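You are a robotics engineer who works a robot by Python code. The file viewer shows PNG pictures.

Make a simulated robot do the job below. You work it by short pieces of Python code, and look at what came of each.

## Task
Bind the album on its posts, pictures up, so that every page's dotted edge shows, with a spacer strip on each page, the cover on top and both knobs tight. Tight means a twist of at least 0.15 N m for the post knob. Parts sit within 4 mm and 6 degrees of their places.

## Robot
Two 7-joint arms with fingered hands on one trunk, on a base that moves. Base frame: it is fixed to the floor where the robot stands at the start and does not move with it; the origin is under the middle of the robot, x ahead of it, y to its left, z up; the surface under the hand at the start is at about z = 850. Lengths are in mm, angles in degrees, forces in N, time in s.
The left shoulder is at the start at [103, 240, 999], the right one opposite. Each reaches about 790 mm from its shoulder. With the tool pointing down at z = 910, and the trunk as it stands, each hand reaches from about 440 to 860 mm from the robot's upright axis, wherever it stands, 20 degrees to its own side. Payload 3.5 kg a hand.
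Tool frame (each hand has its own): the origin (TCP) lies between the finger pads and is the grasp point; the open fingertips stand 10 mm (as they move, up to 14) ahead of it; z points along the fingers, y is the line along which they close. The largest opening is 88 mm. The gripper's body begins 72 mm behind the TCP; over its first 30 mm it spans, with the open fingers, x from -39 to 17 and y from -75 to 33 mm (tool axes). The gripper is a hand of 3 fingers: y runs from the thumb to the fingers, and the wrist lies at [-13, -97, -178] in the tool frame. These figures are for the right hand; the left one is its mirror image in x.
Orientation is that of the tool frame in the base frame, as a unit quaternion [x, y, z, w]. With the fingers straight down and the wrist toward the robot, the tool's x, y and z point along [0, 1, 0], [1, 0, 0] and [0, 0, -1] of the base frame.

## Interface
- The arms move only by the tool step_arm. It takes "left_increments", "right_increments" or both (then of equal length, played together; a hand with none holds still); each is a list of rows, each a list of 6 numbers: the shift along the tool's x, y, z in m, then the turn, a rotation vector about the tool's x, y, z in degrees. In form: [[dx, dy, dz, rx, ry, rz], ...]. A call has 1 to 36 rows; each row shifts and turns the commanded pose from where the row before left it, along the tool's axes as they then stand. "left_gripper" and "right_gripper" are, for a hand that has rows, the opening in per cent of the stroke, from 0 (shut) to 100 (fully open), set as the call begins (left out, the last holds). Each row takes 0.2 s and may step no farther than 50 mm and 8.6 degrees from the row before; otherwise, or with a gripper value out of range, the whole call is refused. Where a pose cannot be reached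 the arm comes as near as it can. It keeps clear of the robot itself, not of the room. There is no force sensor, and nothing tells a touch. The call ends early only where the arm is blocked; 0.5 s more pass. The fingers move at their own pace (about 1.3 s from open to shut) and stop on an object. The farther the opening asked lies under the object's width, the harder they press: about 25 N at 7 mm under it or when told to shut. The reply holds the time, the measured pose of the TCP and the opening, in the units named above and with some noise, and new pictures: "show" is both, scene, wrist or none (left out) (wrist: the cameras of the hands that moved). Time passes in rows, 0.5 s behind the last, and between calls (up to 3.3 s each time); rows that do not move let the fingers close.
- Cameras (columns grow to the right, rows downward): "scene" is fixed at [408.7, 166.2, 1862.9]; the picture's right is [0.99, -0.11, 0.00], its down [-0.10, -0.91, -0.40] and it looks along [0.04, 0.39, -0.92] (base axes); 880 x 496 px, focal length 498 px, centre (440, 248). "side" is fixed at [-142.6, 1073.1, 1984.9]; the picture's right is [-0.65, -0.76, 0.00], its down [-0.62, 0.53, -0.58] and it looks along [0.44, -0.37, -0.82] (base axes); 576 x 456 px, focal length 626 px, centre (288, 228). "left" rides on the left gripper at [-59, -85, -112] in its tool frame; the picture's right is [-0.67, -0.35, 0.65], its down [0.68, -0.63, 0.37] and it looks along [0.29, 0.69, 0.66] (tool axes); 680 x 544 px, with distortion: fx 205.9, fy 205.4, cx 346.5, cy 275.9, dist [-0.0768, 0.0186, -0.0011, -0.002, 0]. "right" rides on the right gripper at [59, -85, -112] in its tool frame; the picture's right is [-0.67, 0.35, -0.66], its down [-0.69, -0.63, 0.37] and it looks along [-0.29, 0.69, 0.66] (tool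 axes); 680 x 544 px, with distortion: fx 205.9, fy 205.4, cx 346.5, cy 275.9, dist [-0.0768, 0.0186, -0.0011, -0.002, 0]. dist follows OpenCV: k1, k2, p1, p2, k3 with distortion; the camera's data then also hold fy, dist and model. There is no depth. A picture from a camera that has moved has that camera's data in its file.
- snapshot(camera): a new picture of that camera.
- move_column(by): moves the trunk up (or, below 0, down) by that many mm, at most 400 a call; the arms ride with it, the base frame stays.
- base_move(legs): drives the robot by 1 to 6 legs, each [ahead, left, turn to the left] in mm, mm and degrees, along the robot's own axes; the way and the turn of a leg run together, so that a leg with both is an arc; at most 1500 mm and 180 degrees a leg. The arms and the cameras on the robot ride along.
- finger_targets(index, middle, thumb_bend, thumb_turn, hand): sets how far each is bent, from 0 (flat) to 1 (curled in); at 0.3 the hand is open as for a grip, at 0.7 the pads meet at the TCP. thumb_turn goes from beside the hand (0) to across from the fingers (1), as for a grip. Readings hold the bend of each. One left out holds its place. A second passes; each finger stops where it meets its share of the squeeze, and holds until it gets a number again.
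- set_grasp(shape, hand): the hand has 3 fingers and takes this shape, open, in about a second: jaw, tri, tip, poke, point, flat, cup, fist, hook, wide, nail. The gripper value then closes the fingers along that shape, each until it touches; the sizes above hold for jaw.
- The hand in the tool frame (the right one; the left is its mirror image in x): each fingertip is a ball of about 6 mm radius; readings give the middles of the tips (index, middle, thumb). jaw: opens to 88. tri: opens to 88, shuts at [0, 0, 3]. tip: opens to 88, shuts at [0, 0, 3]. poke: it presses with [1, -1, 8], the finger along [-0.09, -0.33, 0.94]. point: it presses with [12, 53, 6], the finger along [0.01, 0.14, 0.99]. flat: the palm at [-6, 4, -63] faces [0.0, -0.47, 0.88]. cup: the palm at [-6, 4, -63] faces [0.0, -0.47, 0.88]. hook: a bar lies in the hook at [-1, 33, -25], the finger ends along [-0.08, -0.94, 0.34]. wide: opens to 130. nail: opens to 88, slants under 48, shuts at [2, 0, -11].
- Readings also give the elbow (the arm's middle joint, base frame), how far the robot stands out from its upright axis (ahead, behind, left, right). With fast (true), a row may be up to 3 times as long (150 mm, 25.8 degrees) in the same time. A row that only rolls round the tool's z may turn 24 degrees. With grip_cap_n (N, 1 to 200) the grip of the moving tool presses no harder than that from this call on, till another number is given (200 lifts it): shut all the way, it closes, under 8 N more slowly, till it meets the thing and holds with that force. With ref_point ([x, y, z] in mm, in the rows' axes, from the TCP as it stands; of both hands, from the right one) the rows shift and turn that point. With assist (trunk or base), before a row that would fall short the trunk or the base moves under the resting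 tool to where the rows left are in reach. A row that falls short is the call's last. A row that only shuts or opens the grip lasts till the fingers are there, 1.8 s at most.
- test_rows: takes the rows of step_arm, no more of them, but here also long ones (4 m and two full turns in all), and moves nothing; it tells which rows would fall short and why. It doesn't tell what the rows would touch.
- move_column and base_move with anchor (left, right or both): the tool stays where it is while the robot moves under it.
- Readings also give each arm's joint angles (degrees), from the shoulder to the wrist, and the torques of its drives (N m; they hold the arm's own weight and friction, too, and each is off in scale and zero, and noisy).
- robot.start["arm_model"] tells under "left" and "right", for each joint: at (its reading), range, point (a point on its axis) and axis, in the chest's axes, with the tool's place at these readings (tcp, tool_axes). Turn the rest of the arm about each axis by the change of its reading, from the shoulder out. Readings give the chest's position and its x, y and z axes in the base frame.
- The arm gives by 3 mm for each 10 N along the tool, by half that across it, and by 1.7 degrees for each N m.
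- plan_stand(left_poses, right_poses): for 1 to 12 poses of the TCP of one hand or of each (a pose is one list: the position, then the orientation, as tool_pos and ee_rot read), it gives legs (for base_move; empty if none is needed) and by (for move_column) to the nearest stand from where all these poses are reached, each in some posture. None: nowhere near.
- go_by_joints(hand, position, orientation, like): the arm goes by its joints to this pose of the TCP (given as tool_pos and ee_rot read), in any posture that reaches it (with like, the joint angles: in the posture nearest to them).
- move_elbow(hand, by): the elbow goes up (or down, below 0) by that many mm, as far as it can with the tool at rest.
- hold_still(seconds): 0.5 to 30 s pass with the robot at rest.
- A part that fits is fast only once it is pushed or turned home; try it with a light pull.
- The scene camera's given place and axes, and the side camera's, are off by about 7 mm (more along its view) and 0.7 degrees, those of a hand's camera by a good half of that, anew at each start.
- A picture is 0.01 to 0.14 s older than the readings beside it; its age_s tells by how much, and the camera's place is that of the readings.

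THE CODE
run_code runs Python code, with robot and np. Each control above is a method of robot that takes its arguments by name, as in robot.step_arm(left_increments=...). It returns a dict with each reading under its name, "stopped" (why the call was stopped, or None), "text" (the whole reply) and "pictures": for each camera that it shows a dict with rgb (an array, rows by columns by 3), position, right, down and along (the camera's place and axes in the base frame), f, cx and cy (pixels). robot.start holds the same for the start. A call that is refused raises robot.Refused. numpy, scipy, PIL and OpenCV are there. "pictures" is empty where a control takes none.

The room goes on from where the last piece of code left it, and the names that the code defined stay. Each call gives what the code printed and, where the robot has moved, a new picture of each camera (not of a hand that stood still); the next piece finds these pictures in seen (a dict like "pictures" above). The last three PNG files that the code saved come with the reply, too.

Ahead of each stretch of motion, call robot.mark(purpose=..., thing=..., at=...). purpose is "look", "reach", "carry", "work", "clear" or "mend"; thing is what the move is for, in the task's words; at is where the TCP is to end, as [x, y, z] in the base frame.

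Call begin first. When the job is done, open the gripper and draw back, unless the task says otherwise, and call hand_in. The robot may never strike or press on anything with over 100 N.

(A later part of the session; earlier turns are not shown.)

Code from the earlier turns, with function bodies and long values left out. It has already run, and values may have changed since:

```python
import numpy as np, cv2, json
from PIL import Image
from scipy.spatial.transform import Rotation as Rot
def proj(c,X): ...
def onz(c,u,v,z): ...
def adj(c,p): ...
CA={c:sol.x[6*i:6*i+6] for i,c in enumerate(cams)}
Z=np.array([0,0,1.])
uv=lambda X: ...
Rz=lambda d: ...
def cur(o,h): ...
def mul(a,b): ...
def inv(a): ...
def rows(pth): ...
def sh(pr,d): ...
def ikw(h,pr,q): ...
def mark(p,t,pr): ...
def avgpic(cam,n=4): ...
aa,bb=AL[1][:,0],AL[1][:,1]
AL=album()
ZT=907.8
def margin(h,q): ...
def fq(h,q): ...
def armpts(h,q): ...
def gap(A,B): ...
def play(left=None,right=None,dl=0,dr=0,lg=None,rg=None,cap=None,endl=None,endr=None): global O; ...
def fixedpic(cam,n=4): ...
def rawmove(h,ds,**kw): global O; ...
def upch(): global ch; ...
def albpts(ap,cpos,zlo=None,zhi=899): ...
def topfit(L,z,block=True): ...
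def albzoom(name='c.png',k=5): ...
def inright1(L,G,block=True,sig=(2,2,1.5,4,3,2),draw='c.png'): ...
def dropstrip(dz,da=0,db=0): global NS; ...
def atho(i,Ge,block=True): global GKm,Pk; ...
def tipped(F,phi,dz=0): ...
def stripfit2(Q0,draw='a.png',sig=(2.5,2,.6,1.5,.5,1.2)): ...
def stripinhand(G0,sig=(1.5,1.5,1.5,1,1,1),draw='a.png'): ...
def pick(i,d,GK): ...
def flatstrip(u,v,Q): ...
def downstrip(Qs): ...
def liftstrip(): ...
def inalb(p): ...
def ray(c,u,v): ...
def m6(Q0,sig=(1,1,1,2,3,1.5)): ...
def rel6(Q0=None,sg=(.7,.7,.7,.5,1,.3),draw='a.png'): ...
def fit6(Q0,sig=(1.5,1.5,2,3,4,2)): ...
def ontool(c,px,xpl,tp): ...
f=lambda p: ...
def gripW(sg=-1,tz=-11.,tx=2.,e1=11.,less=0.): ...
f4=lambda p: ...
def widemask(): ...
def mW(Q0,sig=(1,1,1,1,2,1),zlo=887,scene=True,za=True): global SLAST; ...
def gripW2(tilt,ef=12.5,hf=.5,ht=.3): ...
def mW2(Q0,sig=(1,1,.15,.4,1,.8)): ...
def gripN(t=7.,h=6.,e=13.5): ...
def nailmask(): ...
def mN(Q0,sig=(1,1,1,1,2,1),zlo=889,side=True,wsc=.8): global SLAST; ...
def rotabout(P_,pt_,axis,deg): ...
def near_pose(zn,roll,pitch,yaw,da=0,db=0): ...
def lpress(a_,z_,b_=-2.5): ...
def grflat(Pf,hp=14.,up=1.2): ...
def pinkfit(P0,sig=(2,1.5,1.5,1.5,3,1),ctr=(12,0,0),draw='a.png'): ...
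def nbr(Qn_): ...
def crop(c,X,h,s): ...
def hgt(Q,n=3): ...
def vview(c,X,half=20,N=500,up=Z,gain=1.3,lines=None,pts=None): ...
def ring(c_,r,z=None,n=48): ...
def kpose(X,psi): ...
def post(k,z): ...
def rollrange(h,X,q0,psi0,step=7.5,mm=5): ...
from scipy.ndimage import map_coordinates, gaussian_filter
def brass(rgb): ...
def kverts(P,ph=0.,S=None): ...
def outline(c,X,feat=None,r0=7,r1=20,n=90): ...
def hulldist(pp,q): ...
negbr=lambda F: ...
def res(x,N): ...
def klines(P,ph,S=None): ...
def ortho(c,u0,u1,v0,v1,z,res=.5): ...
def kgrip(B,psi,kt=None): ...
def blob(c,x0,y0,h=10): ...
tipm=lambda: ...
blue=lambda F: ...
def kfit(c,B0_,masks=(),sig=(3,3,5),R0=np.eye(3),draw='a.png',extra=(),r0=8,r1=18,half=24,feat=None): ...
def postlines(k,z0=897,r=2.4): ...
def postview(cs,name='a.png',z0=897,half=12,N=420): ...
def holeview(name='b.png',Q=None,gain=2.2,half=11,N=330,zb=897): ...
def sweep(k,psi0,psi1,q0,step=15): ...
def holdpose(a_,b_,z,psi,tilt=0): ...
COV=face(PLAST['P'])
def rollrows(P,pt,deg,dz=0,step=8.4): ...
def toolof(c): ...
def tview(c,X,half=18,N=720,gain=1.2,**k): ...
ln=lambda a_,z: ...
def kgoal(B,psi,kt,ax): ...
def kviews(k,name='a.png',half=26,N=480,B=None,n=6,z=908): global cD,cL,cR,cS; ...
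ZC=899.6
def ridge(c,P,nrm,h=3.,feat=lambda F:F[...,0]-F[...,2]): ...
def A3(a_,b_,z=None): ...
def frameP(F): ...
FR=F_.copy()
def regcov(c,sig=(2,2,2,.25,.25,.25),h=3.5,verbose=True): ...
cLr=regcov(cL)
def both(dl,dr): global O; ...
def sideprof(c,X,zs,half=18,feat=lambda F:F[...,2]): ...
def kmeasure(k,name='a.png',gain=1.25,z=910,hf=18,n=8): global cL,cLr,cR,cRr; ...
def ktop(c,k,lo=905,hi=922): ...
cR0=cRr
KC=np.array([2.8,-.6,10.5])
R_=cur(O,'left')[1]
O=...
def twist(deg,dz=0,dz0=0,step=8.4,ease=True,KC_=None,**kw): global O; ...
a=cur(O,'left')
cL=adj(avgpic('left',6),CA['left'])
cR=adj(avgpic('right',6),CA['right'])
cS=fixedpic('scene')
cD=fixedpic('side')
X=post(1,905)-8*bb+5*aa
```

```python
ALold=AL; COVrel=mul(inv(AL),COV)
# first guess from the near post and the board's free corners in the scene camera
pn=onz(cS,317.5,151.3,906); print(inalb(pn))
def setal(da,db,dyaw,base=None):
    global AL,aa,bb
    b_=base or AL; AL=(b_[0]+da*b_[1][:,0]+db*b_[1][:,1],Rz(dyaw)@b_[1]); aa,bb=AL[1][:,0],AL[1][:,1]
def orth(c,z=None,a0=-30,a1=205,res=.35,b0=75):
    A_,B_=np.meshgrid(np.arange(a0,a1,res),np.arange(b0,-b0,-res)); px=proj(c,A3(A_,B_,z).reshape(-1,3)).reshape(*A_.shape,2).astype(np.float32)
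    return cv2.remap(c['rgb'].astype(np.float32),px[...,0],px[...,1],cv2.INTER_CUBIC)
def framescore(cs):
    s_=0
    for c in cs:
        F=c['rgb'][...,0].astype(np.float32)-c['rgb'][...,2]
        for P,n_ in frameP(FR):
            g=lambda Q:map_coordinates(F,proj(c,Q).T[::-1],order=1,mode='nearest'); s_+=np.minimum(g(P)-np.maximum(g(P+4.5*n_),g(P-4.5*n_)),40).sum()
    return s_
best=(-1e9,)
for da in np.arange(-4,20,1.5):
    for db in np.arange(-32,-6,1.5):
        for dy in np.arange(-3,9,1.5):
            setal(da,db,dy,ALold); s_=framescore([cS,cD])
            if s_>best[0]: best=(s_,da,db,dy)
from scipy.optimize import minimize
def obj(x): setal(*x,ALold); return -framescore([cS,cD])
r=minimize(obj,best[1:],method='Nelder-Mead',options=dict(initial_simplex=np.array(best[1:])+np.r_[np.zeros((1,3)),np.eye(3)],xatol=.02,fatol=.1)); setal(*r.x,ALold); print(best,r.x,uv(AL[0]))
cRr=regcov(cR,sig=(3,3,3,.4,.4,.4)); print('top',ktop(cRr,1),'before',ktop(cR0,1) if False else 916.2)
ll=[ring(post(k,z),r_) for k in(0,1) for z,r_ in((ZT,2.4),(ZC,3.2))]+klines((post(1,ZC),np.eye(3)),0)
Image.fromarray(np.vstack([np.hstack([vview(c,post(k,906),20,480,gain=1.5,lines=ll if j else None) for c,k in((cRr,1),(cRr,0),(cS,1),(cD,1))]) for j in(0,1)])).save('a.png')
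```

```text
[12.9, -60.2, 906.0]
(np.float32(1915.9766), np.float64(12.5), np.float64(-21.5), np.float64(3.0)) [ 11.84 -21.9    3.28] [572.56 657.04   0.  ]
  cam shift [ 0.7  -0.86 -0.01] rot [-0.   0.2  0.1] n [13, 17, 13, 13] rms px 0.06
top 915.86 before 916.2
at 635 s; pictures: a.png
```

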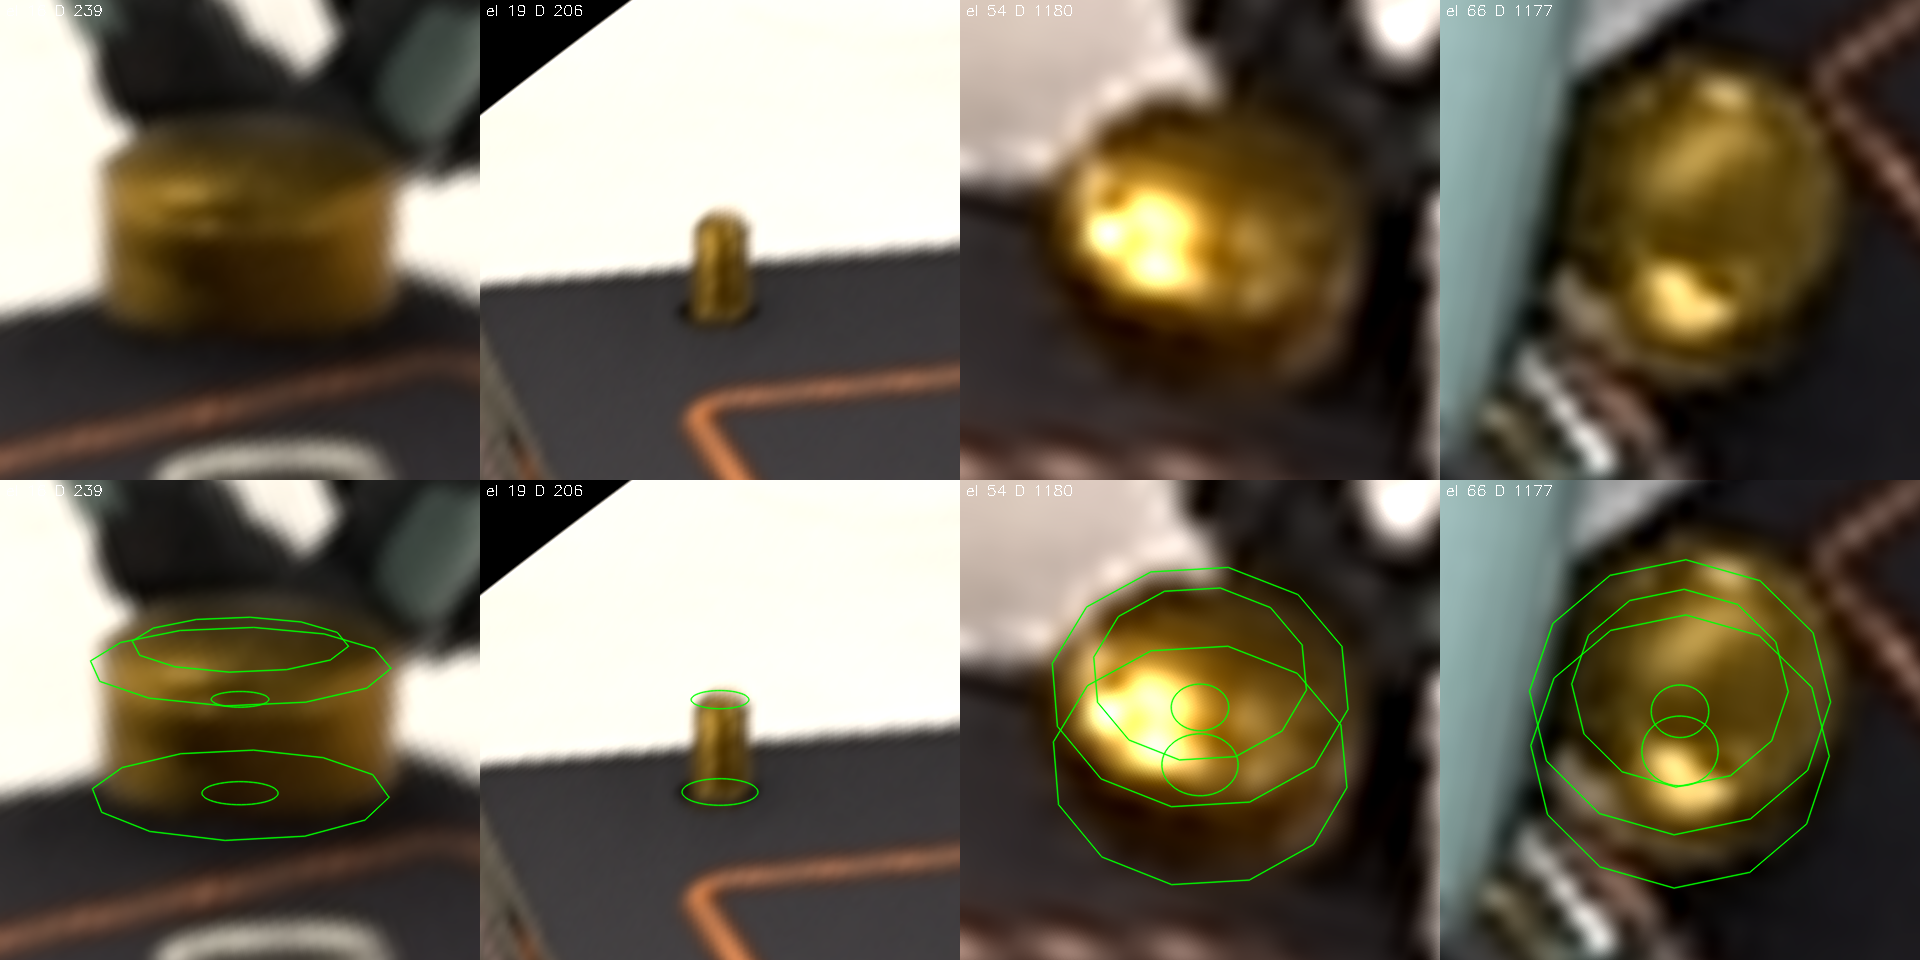

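```python
upch()
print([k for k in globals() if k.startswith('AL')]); 
for k in [k for k in globals() if k.startswith('AL')]:
    try: print(k,uv(globals()[k][0]).round(1))
    except Exception as e: pass
print('right TCP',inalb(cur(O,'right')[0]),'left TCP',inalb(cur(O,'left')[0]),'knob in left tool',(cur(O,'left')[1].T@(post(1,907)-cur(O,'left')[0])).round(1))
q0=np.array(O['left_joint angles'])
for k in(1,0):
    q,e=ikw('left',kpose(post(k,911),138),q0); out={138:q}
    for sg in(1,-1):
        qq=q.copy(); psi=138
        while -60<psi<330:
            psi+=sg*7.5; q2,e=ikw('left',kpose(post(k,911),psi),qq)
            if e>1: break
            out[psi]=qq=q2
    ks_=sorted(out)[::2]
    print('post',k)
    for p0,p1 in zip(ks_[:-1],ks_[1:]): print(' ',p0,fq('left',out[p0]),'rate',(np.abs(out[p1]-out[p0]).max()/15).round(1))
```

```text
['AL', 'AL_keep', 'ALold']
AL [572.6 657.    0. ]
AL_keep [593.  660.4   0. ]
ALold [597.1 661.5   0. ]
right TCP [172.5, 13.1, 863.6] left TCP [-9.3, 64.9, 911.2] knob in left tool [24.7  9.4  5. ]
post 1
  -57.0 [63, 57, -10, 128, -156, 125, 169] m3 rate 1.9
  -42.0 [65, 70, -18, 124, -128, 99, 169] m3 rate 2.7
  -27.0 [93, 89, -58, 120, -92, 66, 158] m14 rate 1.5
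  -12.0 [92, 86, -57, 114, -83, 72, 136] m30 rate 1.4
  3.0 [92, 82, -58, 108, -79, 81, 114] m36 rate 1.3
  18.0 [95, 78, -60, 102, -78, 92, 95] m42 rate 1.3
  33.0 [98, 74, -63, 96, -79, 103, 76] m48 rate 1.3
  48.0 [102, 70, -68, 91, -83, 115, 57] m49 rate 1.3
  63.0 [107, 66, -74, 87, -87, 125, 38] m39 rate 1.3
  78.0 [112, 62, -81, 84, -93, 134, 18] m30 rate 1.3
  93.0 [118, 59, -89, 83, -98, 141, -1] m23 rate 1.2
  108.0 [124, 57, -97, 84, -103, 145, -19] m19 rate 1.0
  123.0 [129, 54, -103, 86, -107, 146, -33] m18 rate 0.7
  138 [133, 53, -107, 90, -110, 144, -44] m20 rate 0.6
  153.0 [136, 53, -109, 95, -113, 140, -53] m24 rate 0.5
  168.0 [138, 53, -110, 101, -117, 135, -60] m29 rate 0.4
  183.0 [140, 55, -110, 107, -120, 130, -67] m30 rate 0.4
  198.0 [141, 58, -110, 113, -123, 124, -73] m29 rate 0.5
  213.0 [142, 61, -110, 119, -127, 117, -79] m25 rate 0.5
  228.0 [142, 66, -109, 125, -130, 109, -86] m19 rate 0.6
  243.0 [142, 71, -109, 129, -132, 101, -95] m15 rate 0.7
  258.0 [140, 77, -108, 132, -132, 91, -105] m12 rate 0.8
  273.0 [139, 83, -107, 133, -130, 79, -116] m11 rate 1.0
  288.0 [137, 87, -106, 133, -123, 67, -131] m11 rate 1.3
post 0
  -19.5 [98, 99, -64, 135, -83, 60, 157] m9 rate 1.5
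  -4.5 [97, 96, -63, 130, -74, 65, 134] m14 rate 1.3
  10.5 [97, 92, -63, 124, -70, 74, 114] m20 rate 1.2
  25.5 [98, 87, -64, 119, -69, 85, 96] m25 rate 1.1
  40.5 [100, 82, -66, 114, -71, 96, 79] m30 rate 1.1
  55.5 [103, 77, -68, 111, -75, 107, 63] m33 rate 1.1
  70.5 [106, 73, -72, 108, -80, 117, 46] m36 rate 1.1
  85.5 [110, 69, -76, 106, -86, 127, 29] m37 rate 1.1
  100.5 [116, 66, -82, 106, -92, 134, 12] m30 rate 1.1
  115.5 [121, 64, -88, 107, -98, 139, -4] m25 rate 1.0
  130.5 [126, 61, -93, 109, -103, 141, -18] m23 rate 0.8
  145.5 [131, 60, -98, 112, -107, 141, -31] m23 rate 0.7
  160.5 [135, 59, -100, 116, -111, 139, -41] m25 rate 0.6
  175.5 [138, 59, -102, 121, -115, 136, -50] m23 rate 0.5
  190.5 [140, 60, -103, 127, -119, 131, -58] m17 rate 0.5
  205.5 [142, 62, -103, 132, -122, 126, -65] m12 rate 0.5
at 635 s; pictures: none, as the robot has not moved
```

```python
B=kmeasure(1,'a.png',hf=30)
print(ktop(cRr,1))
cS=fixedpic('scene'); cD=fixedpic('side')
Image.fromarray(np.hstack([vview(cS,post(0,900)+40*bb+40*aa,220,800,gain=1.1),vview(cD,post(0,900)+40*bb+40*aa,220,800,gain=1.1)])).save('b.png')
Image.fromarray(np.hstack([cL['rgb'],cR['rgb']]).clip(0,255).astype(np.uint8)).save('c.png')
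```

```text
cam shift [-3.07  1.65  2.3 ] rot [-0.1  -0.49  0.22] n [17, 17, 13, 13] rms px 0.03
  cam shift [ 0.72 -0.85  0.02] rot [-0.01  0.2   0.11] n [13, 17, 13, 12] rms px 0.07
knob by hand [-6.2, 66.2, 904.5]
915.86
at 635 s; pictures: a.png, b.png, c.png
```

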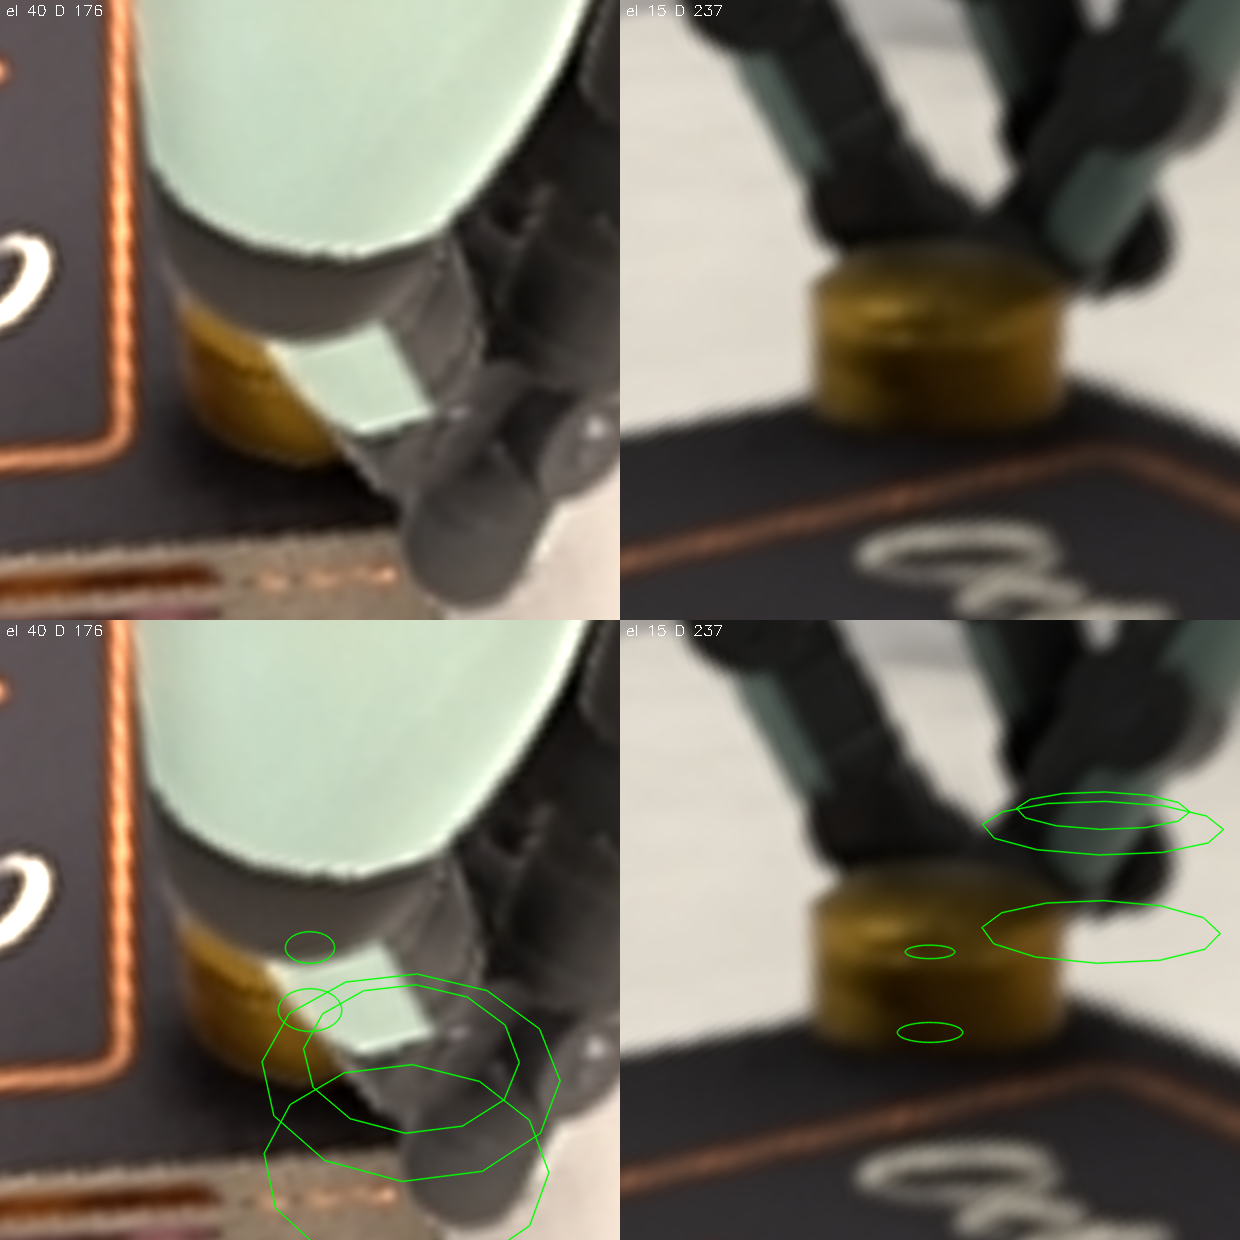

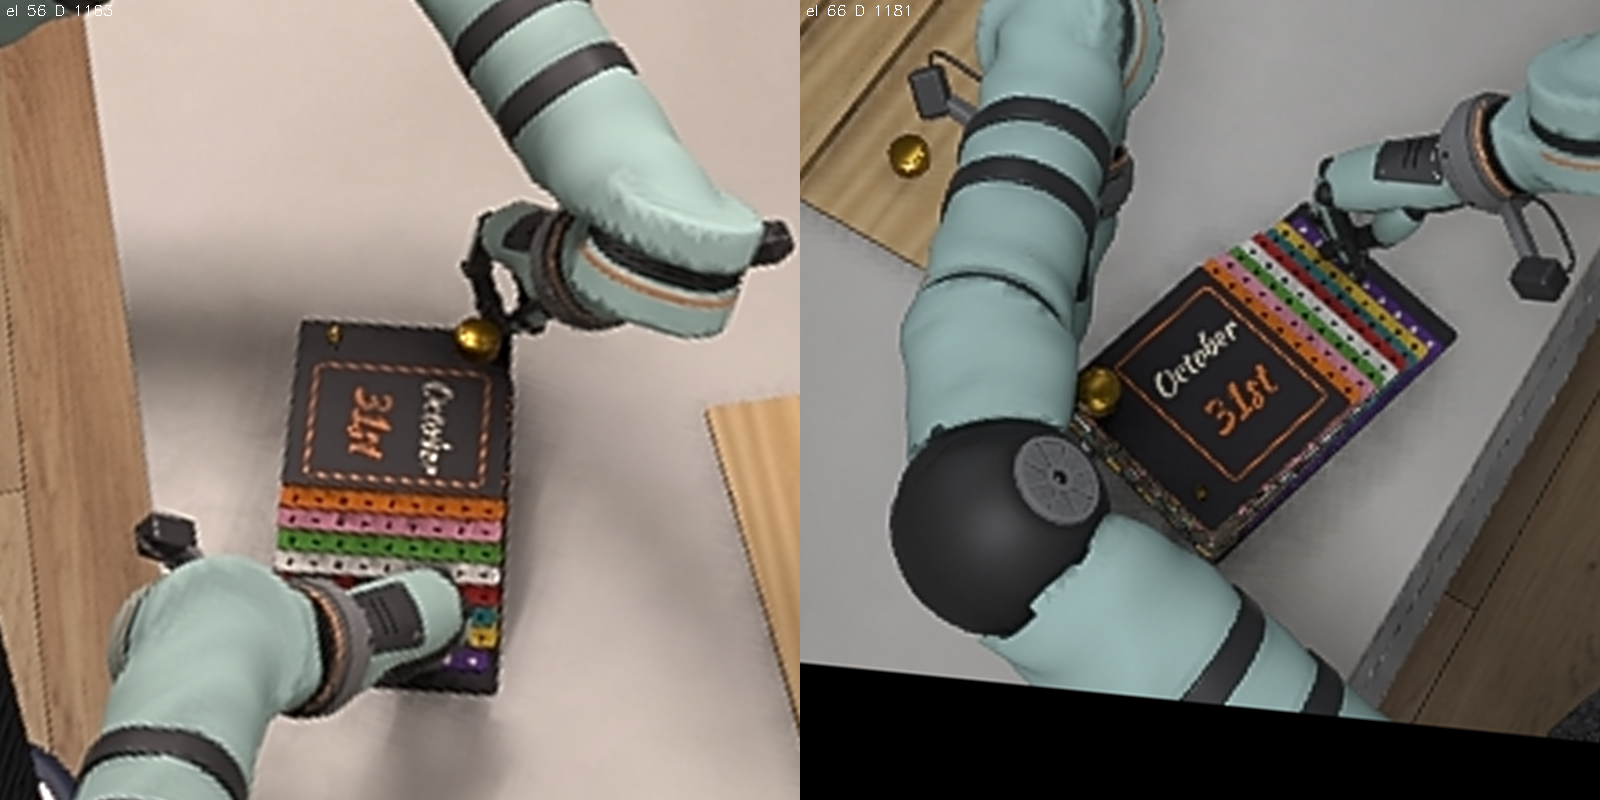

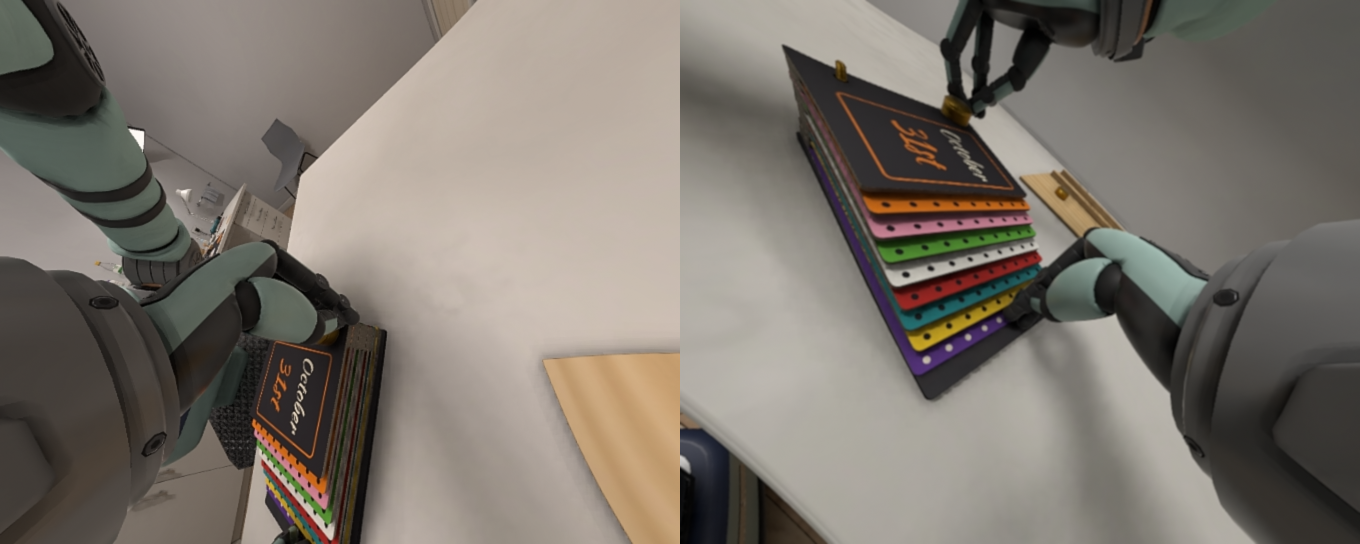

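```python
ql=np.array(O['left_joint angles']); qr=np.array(O['right_joint angles'])
H0=holdpose(182,0,864,-120); HOLD=rotabout(H0,H0[0],bb,12)
qh,e=ikw('right',HOLD,qr); print('hold',fq('right',qh),e)
Bp=armpts('right',qh)
for k in(1,0):
    X=post(k,911); q,e=ikw('left',kpose(X,138),ql); q0=q.copy(); res={}
    for sg in(1,-1):
        q=q0.copy()
        for psi in np.arange(138,138+sg*200,sg*6):
            q2,e=ikw('left',kpose(X,psi),q)
            if e>1: break
            res[psi]=(q2.round().astype(int).tolist(),round(margin('left',q2).min()),round(gap(armpts('left',q2),Bp)),round(np.abs(q2-q).max()/6,1)); q=q2
    print('post',k)
    for psi in sorted(res)[::3]: print('  ',psi,res[psi])
s=robot.snapshot(camera='left'); print(s.keys())
```

```text
hold [122, 60, -94, 128, -136, 53, -111] m16 0.023515487017890826
post 1
   -60 ([63, 55, -9, 128, -161, 129, 169], 3, 147, np.float64(1.7))
   -42 ([65, 71, -18, 124, -127, 98, 169], 3, 147, np.float64(3.1))
   -24 ([93, 88, -59, 119, -90, 67, 154], 18, 147, np.float64(1.5))
   -6 ([92, 85, -58, 112, -81, 75, 127], 32, 147, np.float64(1.4))
   12 ([94, 80, -59, 104, -77, 87, 103], 40, 147, np.float64(1.3))
   30 ([97, 75, -63, 97, -78, 101, 80], 47, 147, np.float64(1.2))
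   48 ([102, 70, -68, 91, -82, 114, 57], 50, 147, np.float64(1.3))
   66 ([108, 65, -75, 86, -88, 127, 34], 37, 147, np.float64(1.3))
   84 ([115, 61, -84, 84, -95, 137, 10], 27, 147, np.float64(1.3))
   102 ([122, 58, -94, 83, -101, 144, -12], 20, 144, np.float64(1.1))
   120 ([128, 55, -102, 86, -106, 146, -30], 18, 131, np.float64(0.8))
   138 ([133, 53, -107, 90, -110, 144, -44], 20, 117, np.float64(0.0))
   156 ([136, 53, -109, 96, -114, 139, -54], 25, 105, np.float64(0.5))
   174 ([139, 54, -110, 103, -118, 133, -63], 31, 99, np.float64(0.4))
   192 ([141, 57, -110, 111, -122, 126, -70], 29, 100, np.float64(0.4))
   210 ([142, 61, -110, 118, -126, 118, -78], 26, 85, np.float64(0.5))
   228 ([142, 66, -109, 125, -130, 109, -86], 19, 79, np.float64(0.5))
   246 ([141, 72, -109, 130, -132, 99, -97], 14, 88, np.float64(0.6))
   264 ([140, 79, -108, 133, -132, 86, -109], 11, 103, np.float64(0.7))
   282 ([137, 86, -107, 133, -126, 72, -125], 11, 122, np.float64(1.0))
   300 ([135, 90, -106, 131, -114, 59, -146], 13, 147, np.float64(1.3))
post 0
   -24 ([99, 100, -64, 137, -87, 59, 165], 7, 147, np.float64(1.6))
   -6 ([97, 96, -64, 130, -75, 64, 136], 14, 147, np.float64(1.4))
   12 ([97, 91, -64, 124, -70, 75, 112], 20, 147, np.float64(1.2))
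   30 ([99, 86, -65, 117, -70, 88, 91], 27, 147, np.float64(1.1))
   48 ([101, 80, -67, 112, -73, 101, 71], 32, 147, np.float64(1.1))
   66 ([105, 74, -71, 108, -78, 114, 51], 36, 147, np.float64(1.1))
   84 ([110, 70, -76, 106, -85, 126, 31], 38, 141, np.float64(1.1))
   102 ([116, 66, -83, 106, -93, 135, 11], 29, 128, np.float64(1.1))
   120 ([123, 63, -90, 107, -99, 140, -8], 24, 114, np.float64(1.0))
   138 ([129, 60, -96, 110, -105, 141, -25], 23, 103, np.float64(0.0))
   156 ([134, 59, -100, 115, -110, 140, -38], 24, 97, np.float64(0.7))
   174 ([138, 59, -102, 121, -114, 136, -49], 23, 85, np.float64(0.6))
   192 ([141, 60, -103, 127, -119, 131, -58], 17, 81, np.float64(0.5))
   210 ([143, 63, -103, 134, -123, 125, -68], 10, 78, np.float64(0.5))
   228 ([144, 68, -104, 140, -128, 117, -77], 4, 65, np.float64(0.6))
dict_keys(['stopped', 'text', 'taken', 'pictures'])
at 635 s; pictures: none, as the robot has not moved
```

```python
KC=np.array([0.5,-0.7,10.5])
PS=60
G=kgrip(post(1,911+10.5*0),PS,np.array([KC[0],KC[1],0]))
mark('mend','knob',G)
a=cur(O,'left'); r=cur(O,'right')
play(left=[sh(a,-4*a[1][:,0]+5*Z),sh(a,-4*a[1][:,0]+22*Z)],right=[sh(r,10*Z+2*aa)])
print(O['left_fingertips'],O['right_fingertips'])
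play(left=[sh(G,20*Z)],right=[sh(HOLD,9*Z)],lg=42,rg=11)
print(O['left_fingertips'],O['right_fingertips'],inalb(cur(O,'right')[0]))
B=kmeasure(1,'a.png',hf=30)
t=toolof(cLr); print('post in tool (by left cam)',(t[1].T@(post(1,911)-t[0])).round(2),' by readings',(cur(O,'left')[1].T@(post(1,911)-cur(O,'left')[0])).round(2))
```

```text
t=636.8 left rows 2/2 err [-0.2  0.   1.3] [ 0.  -0.1  0.2] open 0.2 q [138, 50, -115, 81, -111, 148, -58]
t=636.8 right rows 2/2 err [-1.1 -0.2 -4.7] [0.2 0.1 0.1] open 0.0 q [123, 58, -94, 126, -136, 56, -110]
[[-4.6, -4.1, 0.5], [10.1, 7.4, 2.3], [3.1, 4.0, -1.1]] [[3.9, -6.9, 0.0], [-9.7, -5.5, -0.8], [-1.8, 10.9, -3.0]]
t=640.3 left rows 12/12 err [ 0.3  1.2 -1.8] [ 0.2 -0.1 -0.4] open 37.6 q [114, 68, -81, 88, -80, 121, 42]
t=640.3 right rows 2/12 err [0.4 1.8 0.4] [-0.3  0.1 -0. ] open 5.5 q [124, 62, -93, 129, -134, 53, -112]
[[-5.2, 23.8, 2.4], [10.4, 23.6, 3.1], [0.2, -25.3, 2.0]] [[3.6, -4.4, -1.7], [-8.9, -4.3, -4.8], [-0.9, 7.2, -3.5]] [180.2, -0.1, 873.4]
  cam shift [-2.5   0.58  1.45] rot [-0.14 -0.24 -0.06] n [13, 2, 9, 2] rms px 0.06
  cam shift [ 0.97 -1.93  1.89] rot [ 0.04  0.23 -0.03] n [12, 17, 13, 6] rms px 0.06
knob by hand [-0.6, 43.8, 920.7]
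post in tool (by left cam) [ 2.17  2.39 18.52]  by readings [ 1.59 -0.07 18.2 ]
at 640 s; pictures: scene, right, left, side, a.png
```

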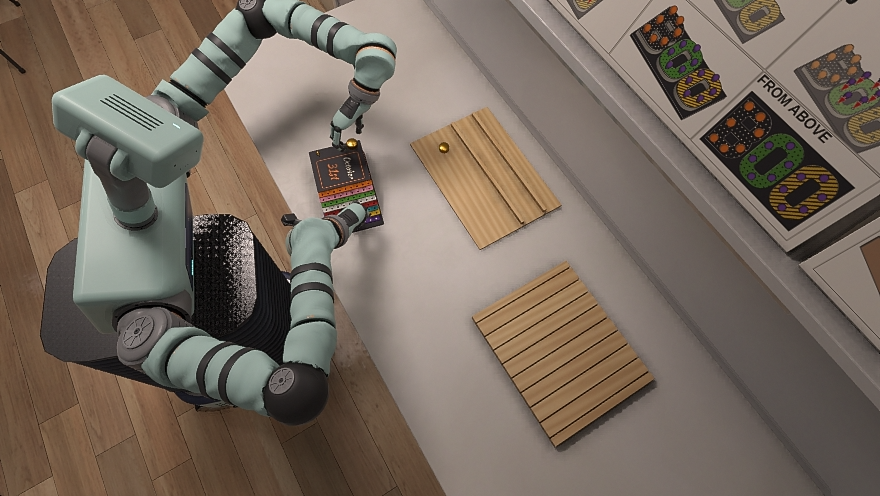

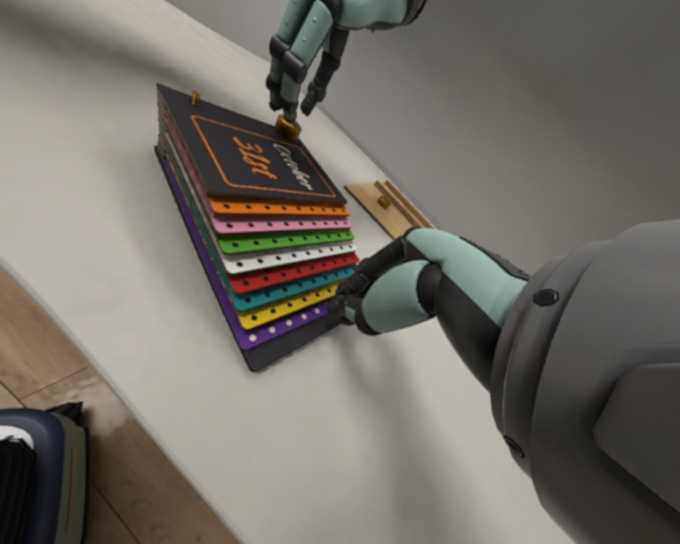

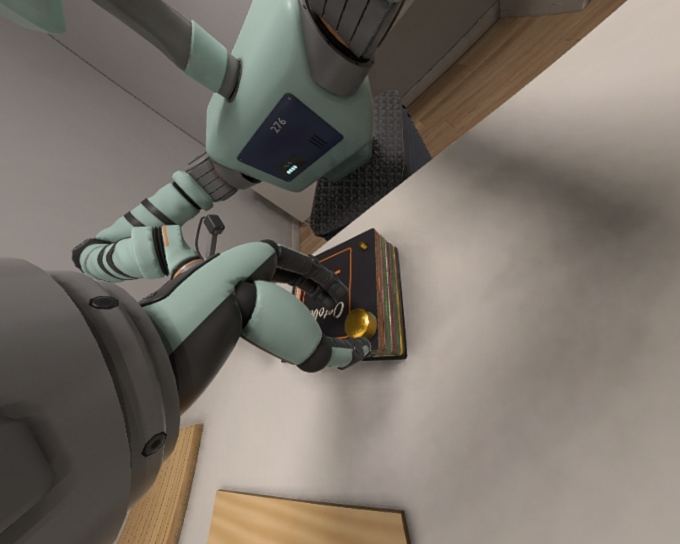

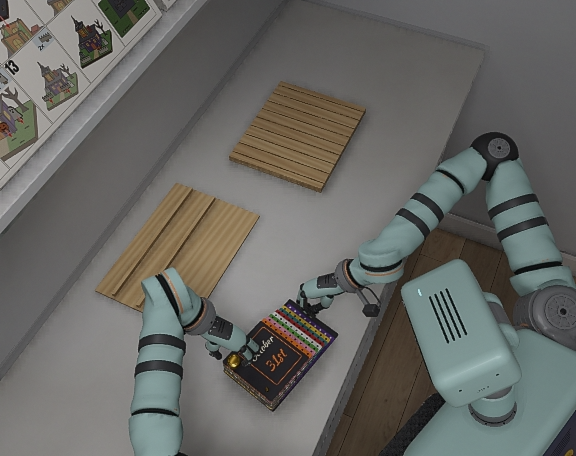

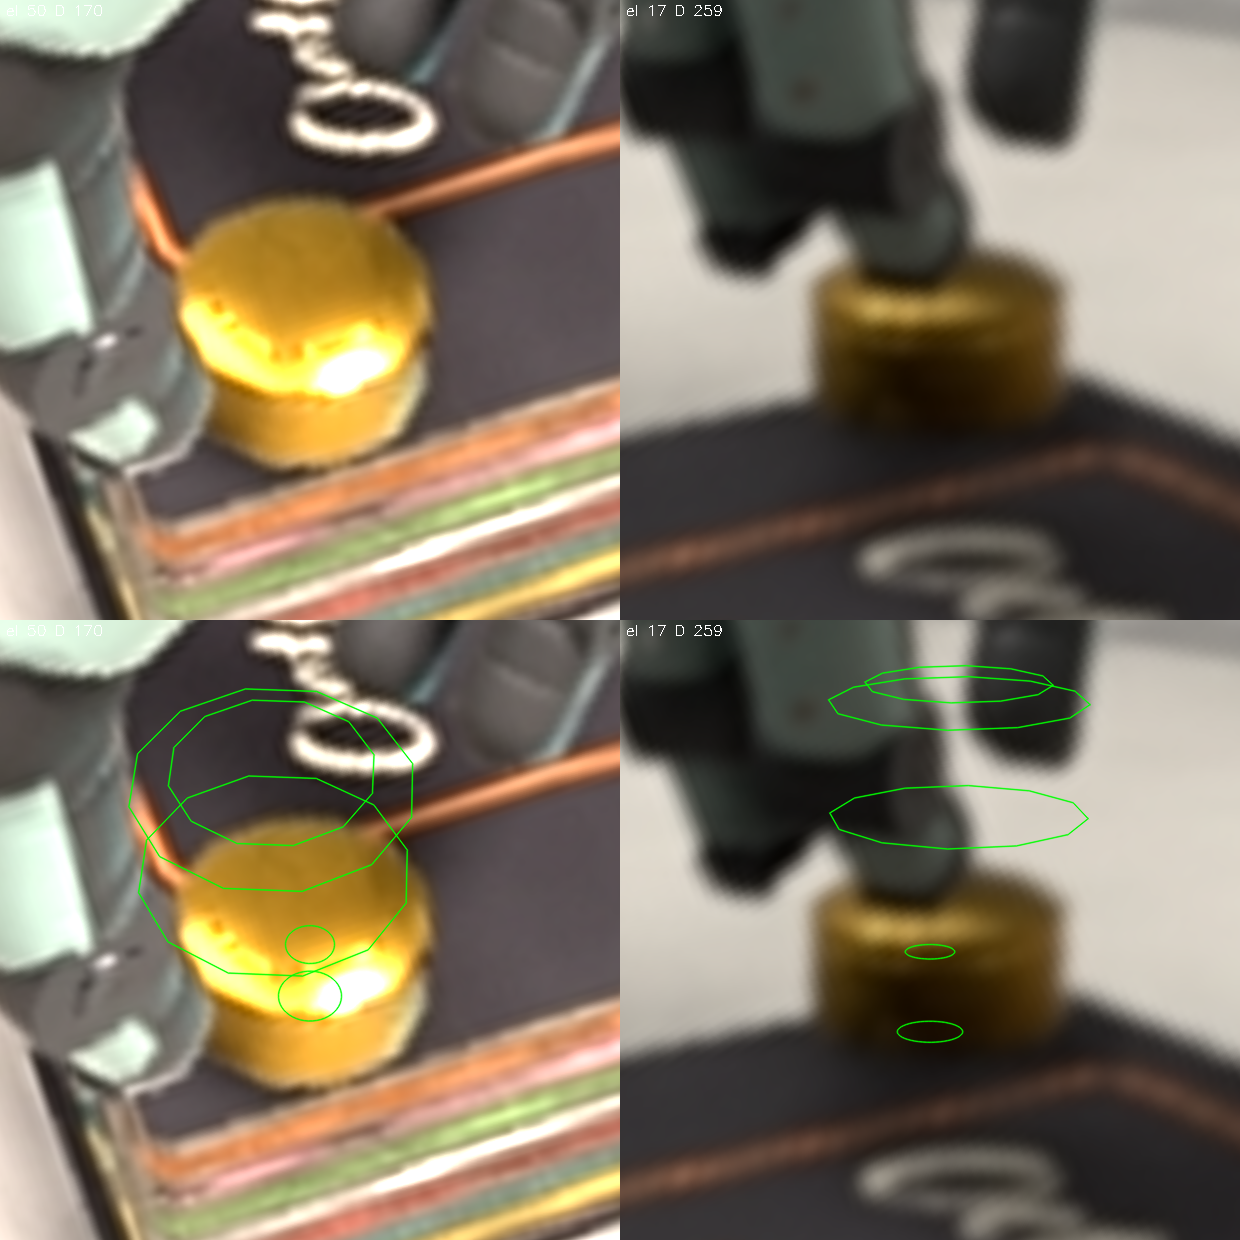

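```python
def kintool(k,zf,draw='a.png',n=6,mask=True):
    global cL
    cL=adj(avgpic('left',n),CA['left']); t=toolof(cL)
    B,ph=kfit(cL,post(k,zf),masks=tipm() if mask else (),sig=(5,5,8),draw=draw)
    w=B-cL['position']; B2=cL['position']+w*(zf-cL['position'][2])/w[2]
    print('  free depth: tool',(t[1].T@(B-t[0])).round(2),'alb',inalb(B),'| at foot z',zf,': tool',(t[1].T@(B2-t[0])).round(2),'alb',inalb(B2),'| tcp',inalb(t[0]))
    return t,B,B2
t,B,B2=kintool(1,901.3)
```

```text
knob [611.39 645.78 899.46] facet 6.0 n 70 inliers 33
  free depth: tool [ 1.85  0.63 28.45] alb [0.9, 40.4, 899.5] | at foot z 901.3 : tool [ 0.98 -0.5  26.61] alb [-0.4, 40.9, 901.3] | tcp [-0.9, 40.0, 927.9]
at 640 s; pictures: a.png
```

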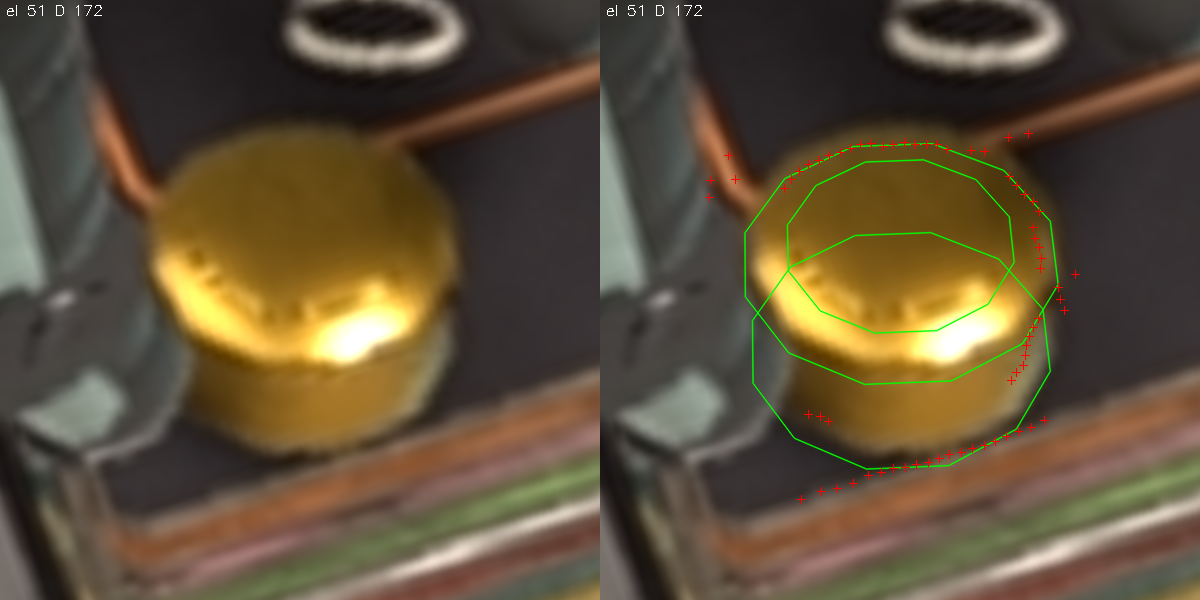

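```python
yel=lambda F:-np.clip((F[...,1]-F[...,2]-.5*np.maximum(F[...,0]-1.45*F[...,1],0)*2),0,55)*3
def kintool(k,zf,draw='a.png',n=6,mask=True,new=True,B0_=None):
    global cL
    if new: cL=adj(avgpic('left',n),CA['left'])
    t=toolof(cL)
    B,ph=kfit(cL,post(k,zf) if B0_ is None else B0_,masks=tipm() if mask else (),sig=(5,5,8),draw=draw,feat=yel,r0=9,r1=16)
    w=B-cL['position']; B2=cL['position']+w*(zf-cL['position'][2])/w[2]
    print('  free depth: tool',(t[1].T@(B-t[0])).round(2),'alb',inalb(B),'| at foot z',zf,': tool',(t[1].T@(B2-t[0])).round(2),'alb',inalb(B2),'| tcp',inalb(t[0]))
    return t,B,B2
t,B,B2=kintool(1,901.3,new=False)
```

```text
knob [608.97 642.61 897.03] facet 4.3 n 73 inliers 56
  free depth: tool [ 4.26  3.82 30.86] alb [4.6, 38.9, 897.0] | at foot z 901.3 : tool [ 2.21  1.15 26.6 ] alb [1.5, 40.1, 901.3] | tcp [-0.9, 40.0, 927.9]
at 640 s; pictures: a.png
```

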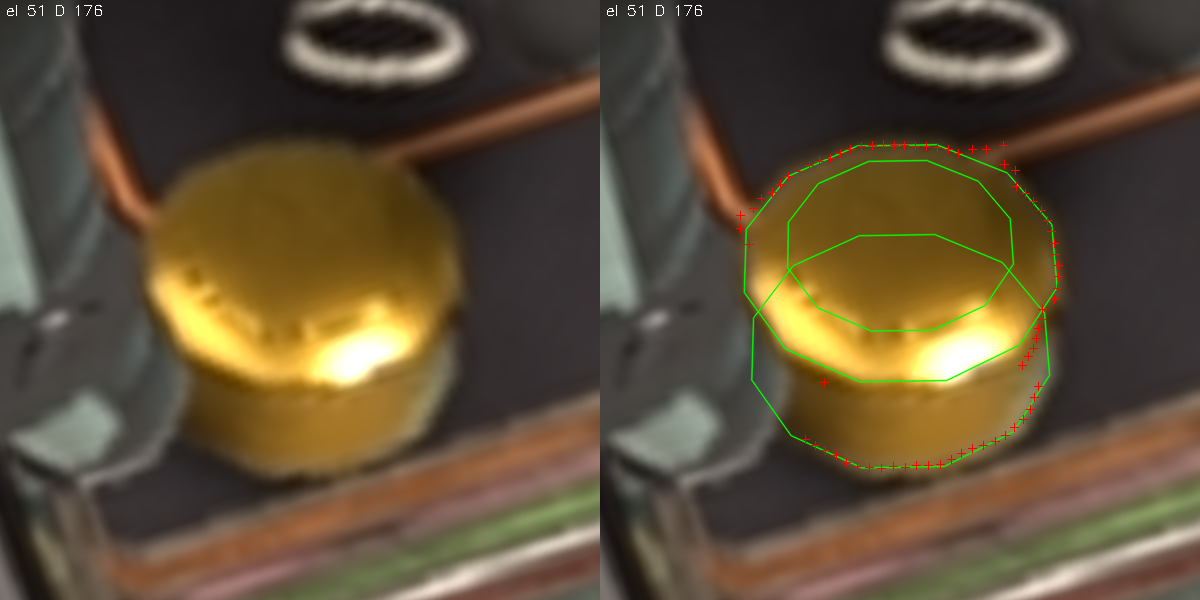

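```python
a=cur(O,'left'); r=cur(O,'right')
d=a[1]@np.array([1.9,1.9,0]); tgt=(a[0]+d+(911-928.8)*Z,a[1])
mark('reach','knob',tgt)
play(left=[(tgt,8,7.5)],right=[(r,40,7.5)],lg=36,rg=22)
print(O['left_fingertips'],O['right_fingertips'],inalb(cur(O,'left')[0]),inalb(cur(O,'right')[0]))
t,B,B2=kintool(1,901.3,draw='b.png')
B=kmeasure(1,'a.png',hf=30)
```

```text
t=641.4 left rows 4/4 err [-0.6 -1.   0.5] [-0.   0.   0.1] open 29.8 q [112, 68, -81, 89, -80, 118, 43]
t=641.4 right rows 2/4 err [-0.  -0.1  0.4] [-0.  -0.1 -0. ] open 9.4 q [124, 62, -93, 129, -134, 53, -112]
[[-5.1, 20.8, 4.0], [10.1, 21.6, 3.9], [0.1, -23.6, 3.3]] [[4.0, -2.1, -4.1], [-9.6, -2.4, -6.3], [-1.1, 5.8, -5.2]] [2.4, 38.1, 911.9] [180.3, -0.1, 873.8]
  knob [609.27 643.1  898.83] facet 9.4 n 64 inliers 48
  free depth: tool [ 1.92  1.05 12.99] alb [4.1, 39.1, 898.8] | at foot z 901.3 : tool [ 0.61 -0.66 10.53] alb [2.1, 39.9, 901.3] | tcp [1.9, 39.0, 911.8]
  cam shift [-0.22 -0.37 -0.03] rot [ 0.2  -0.1  -0.04] n [9, 0, 10, 0] rms px 0.06
  cam shift [ 0.98 -1.69  1.35] rot [0.13 0.16 0.02] n [9, 17, 13, 5] rms px 0.05
knob by hand [3.8, 41.7, 902.6]
at 659 s; pictures: scene, right, left, side, b.png, a.png
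```

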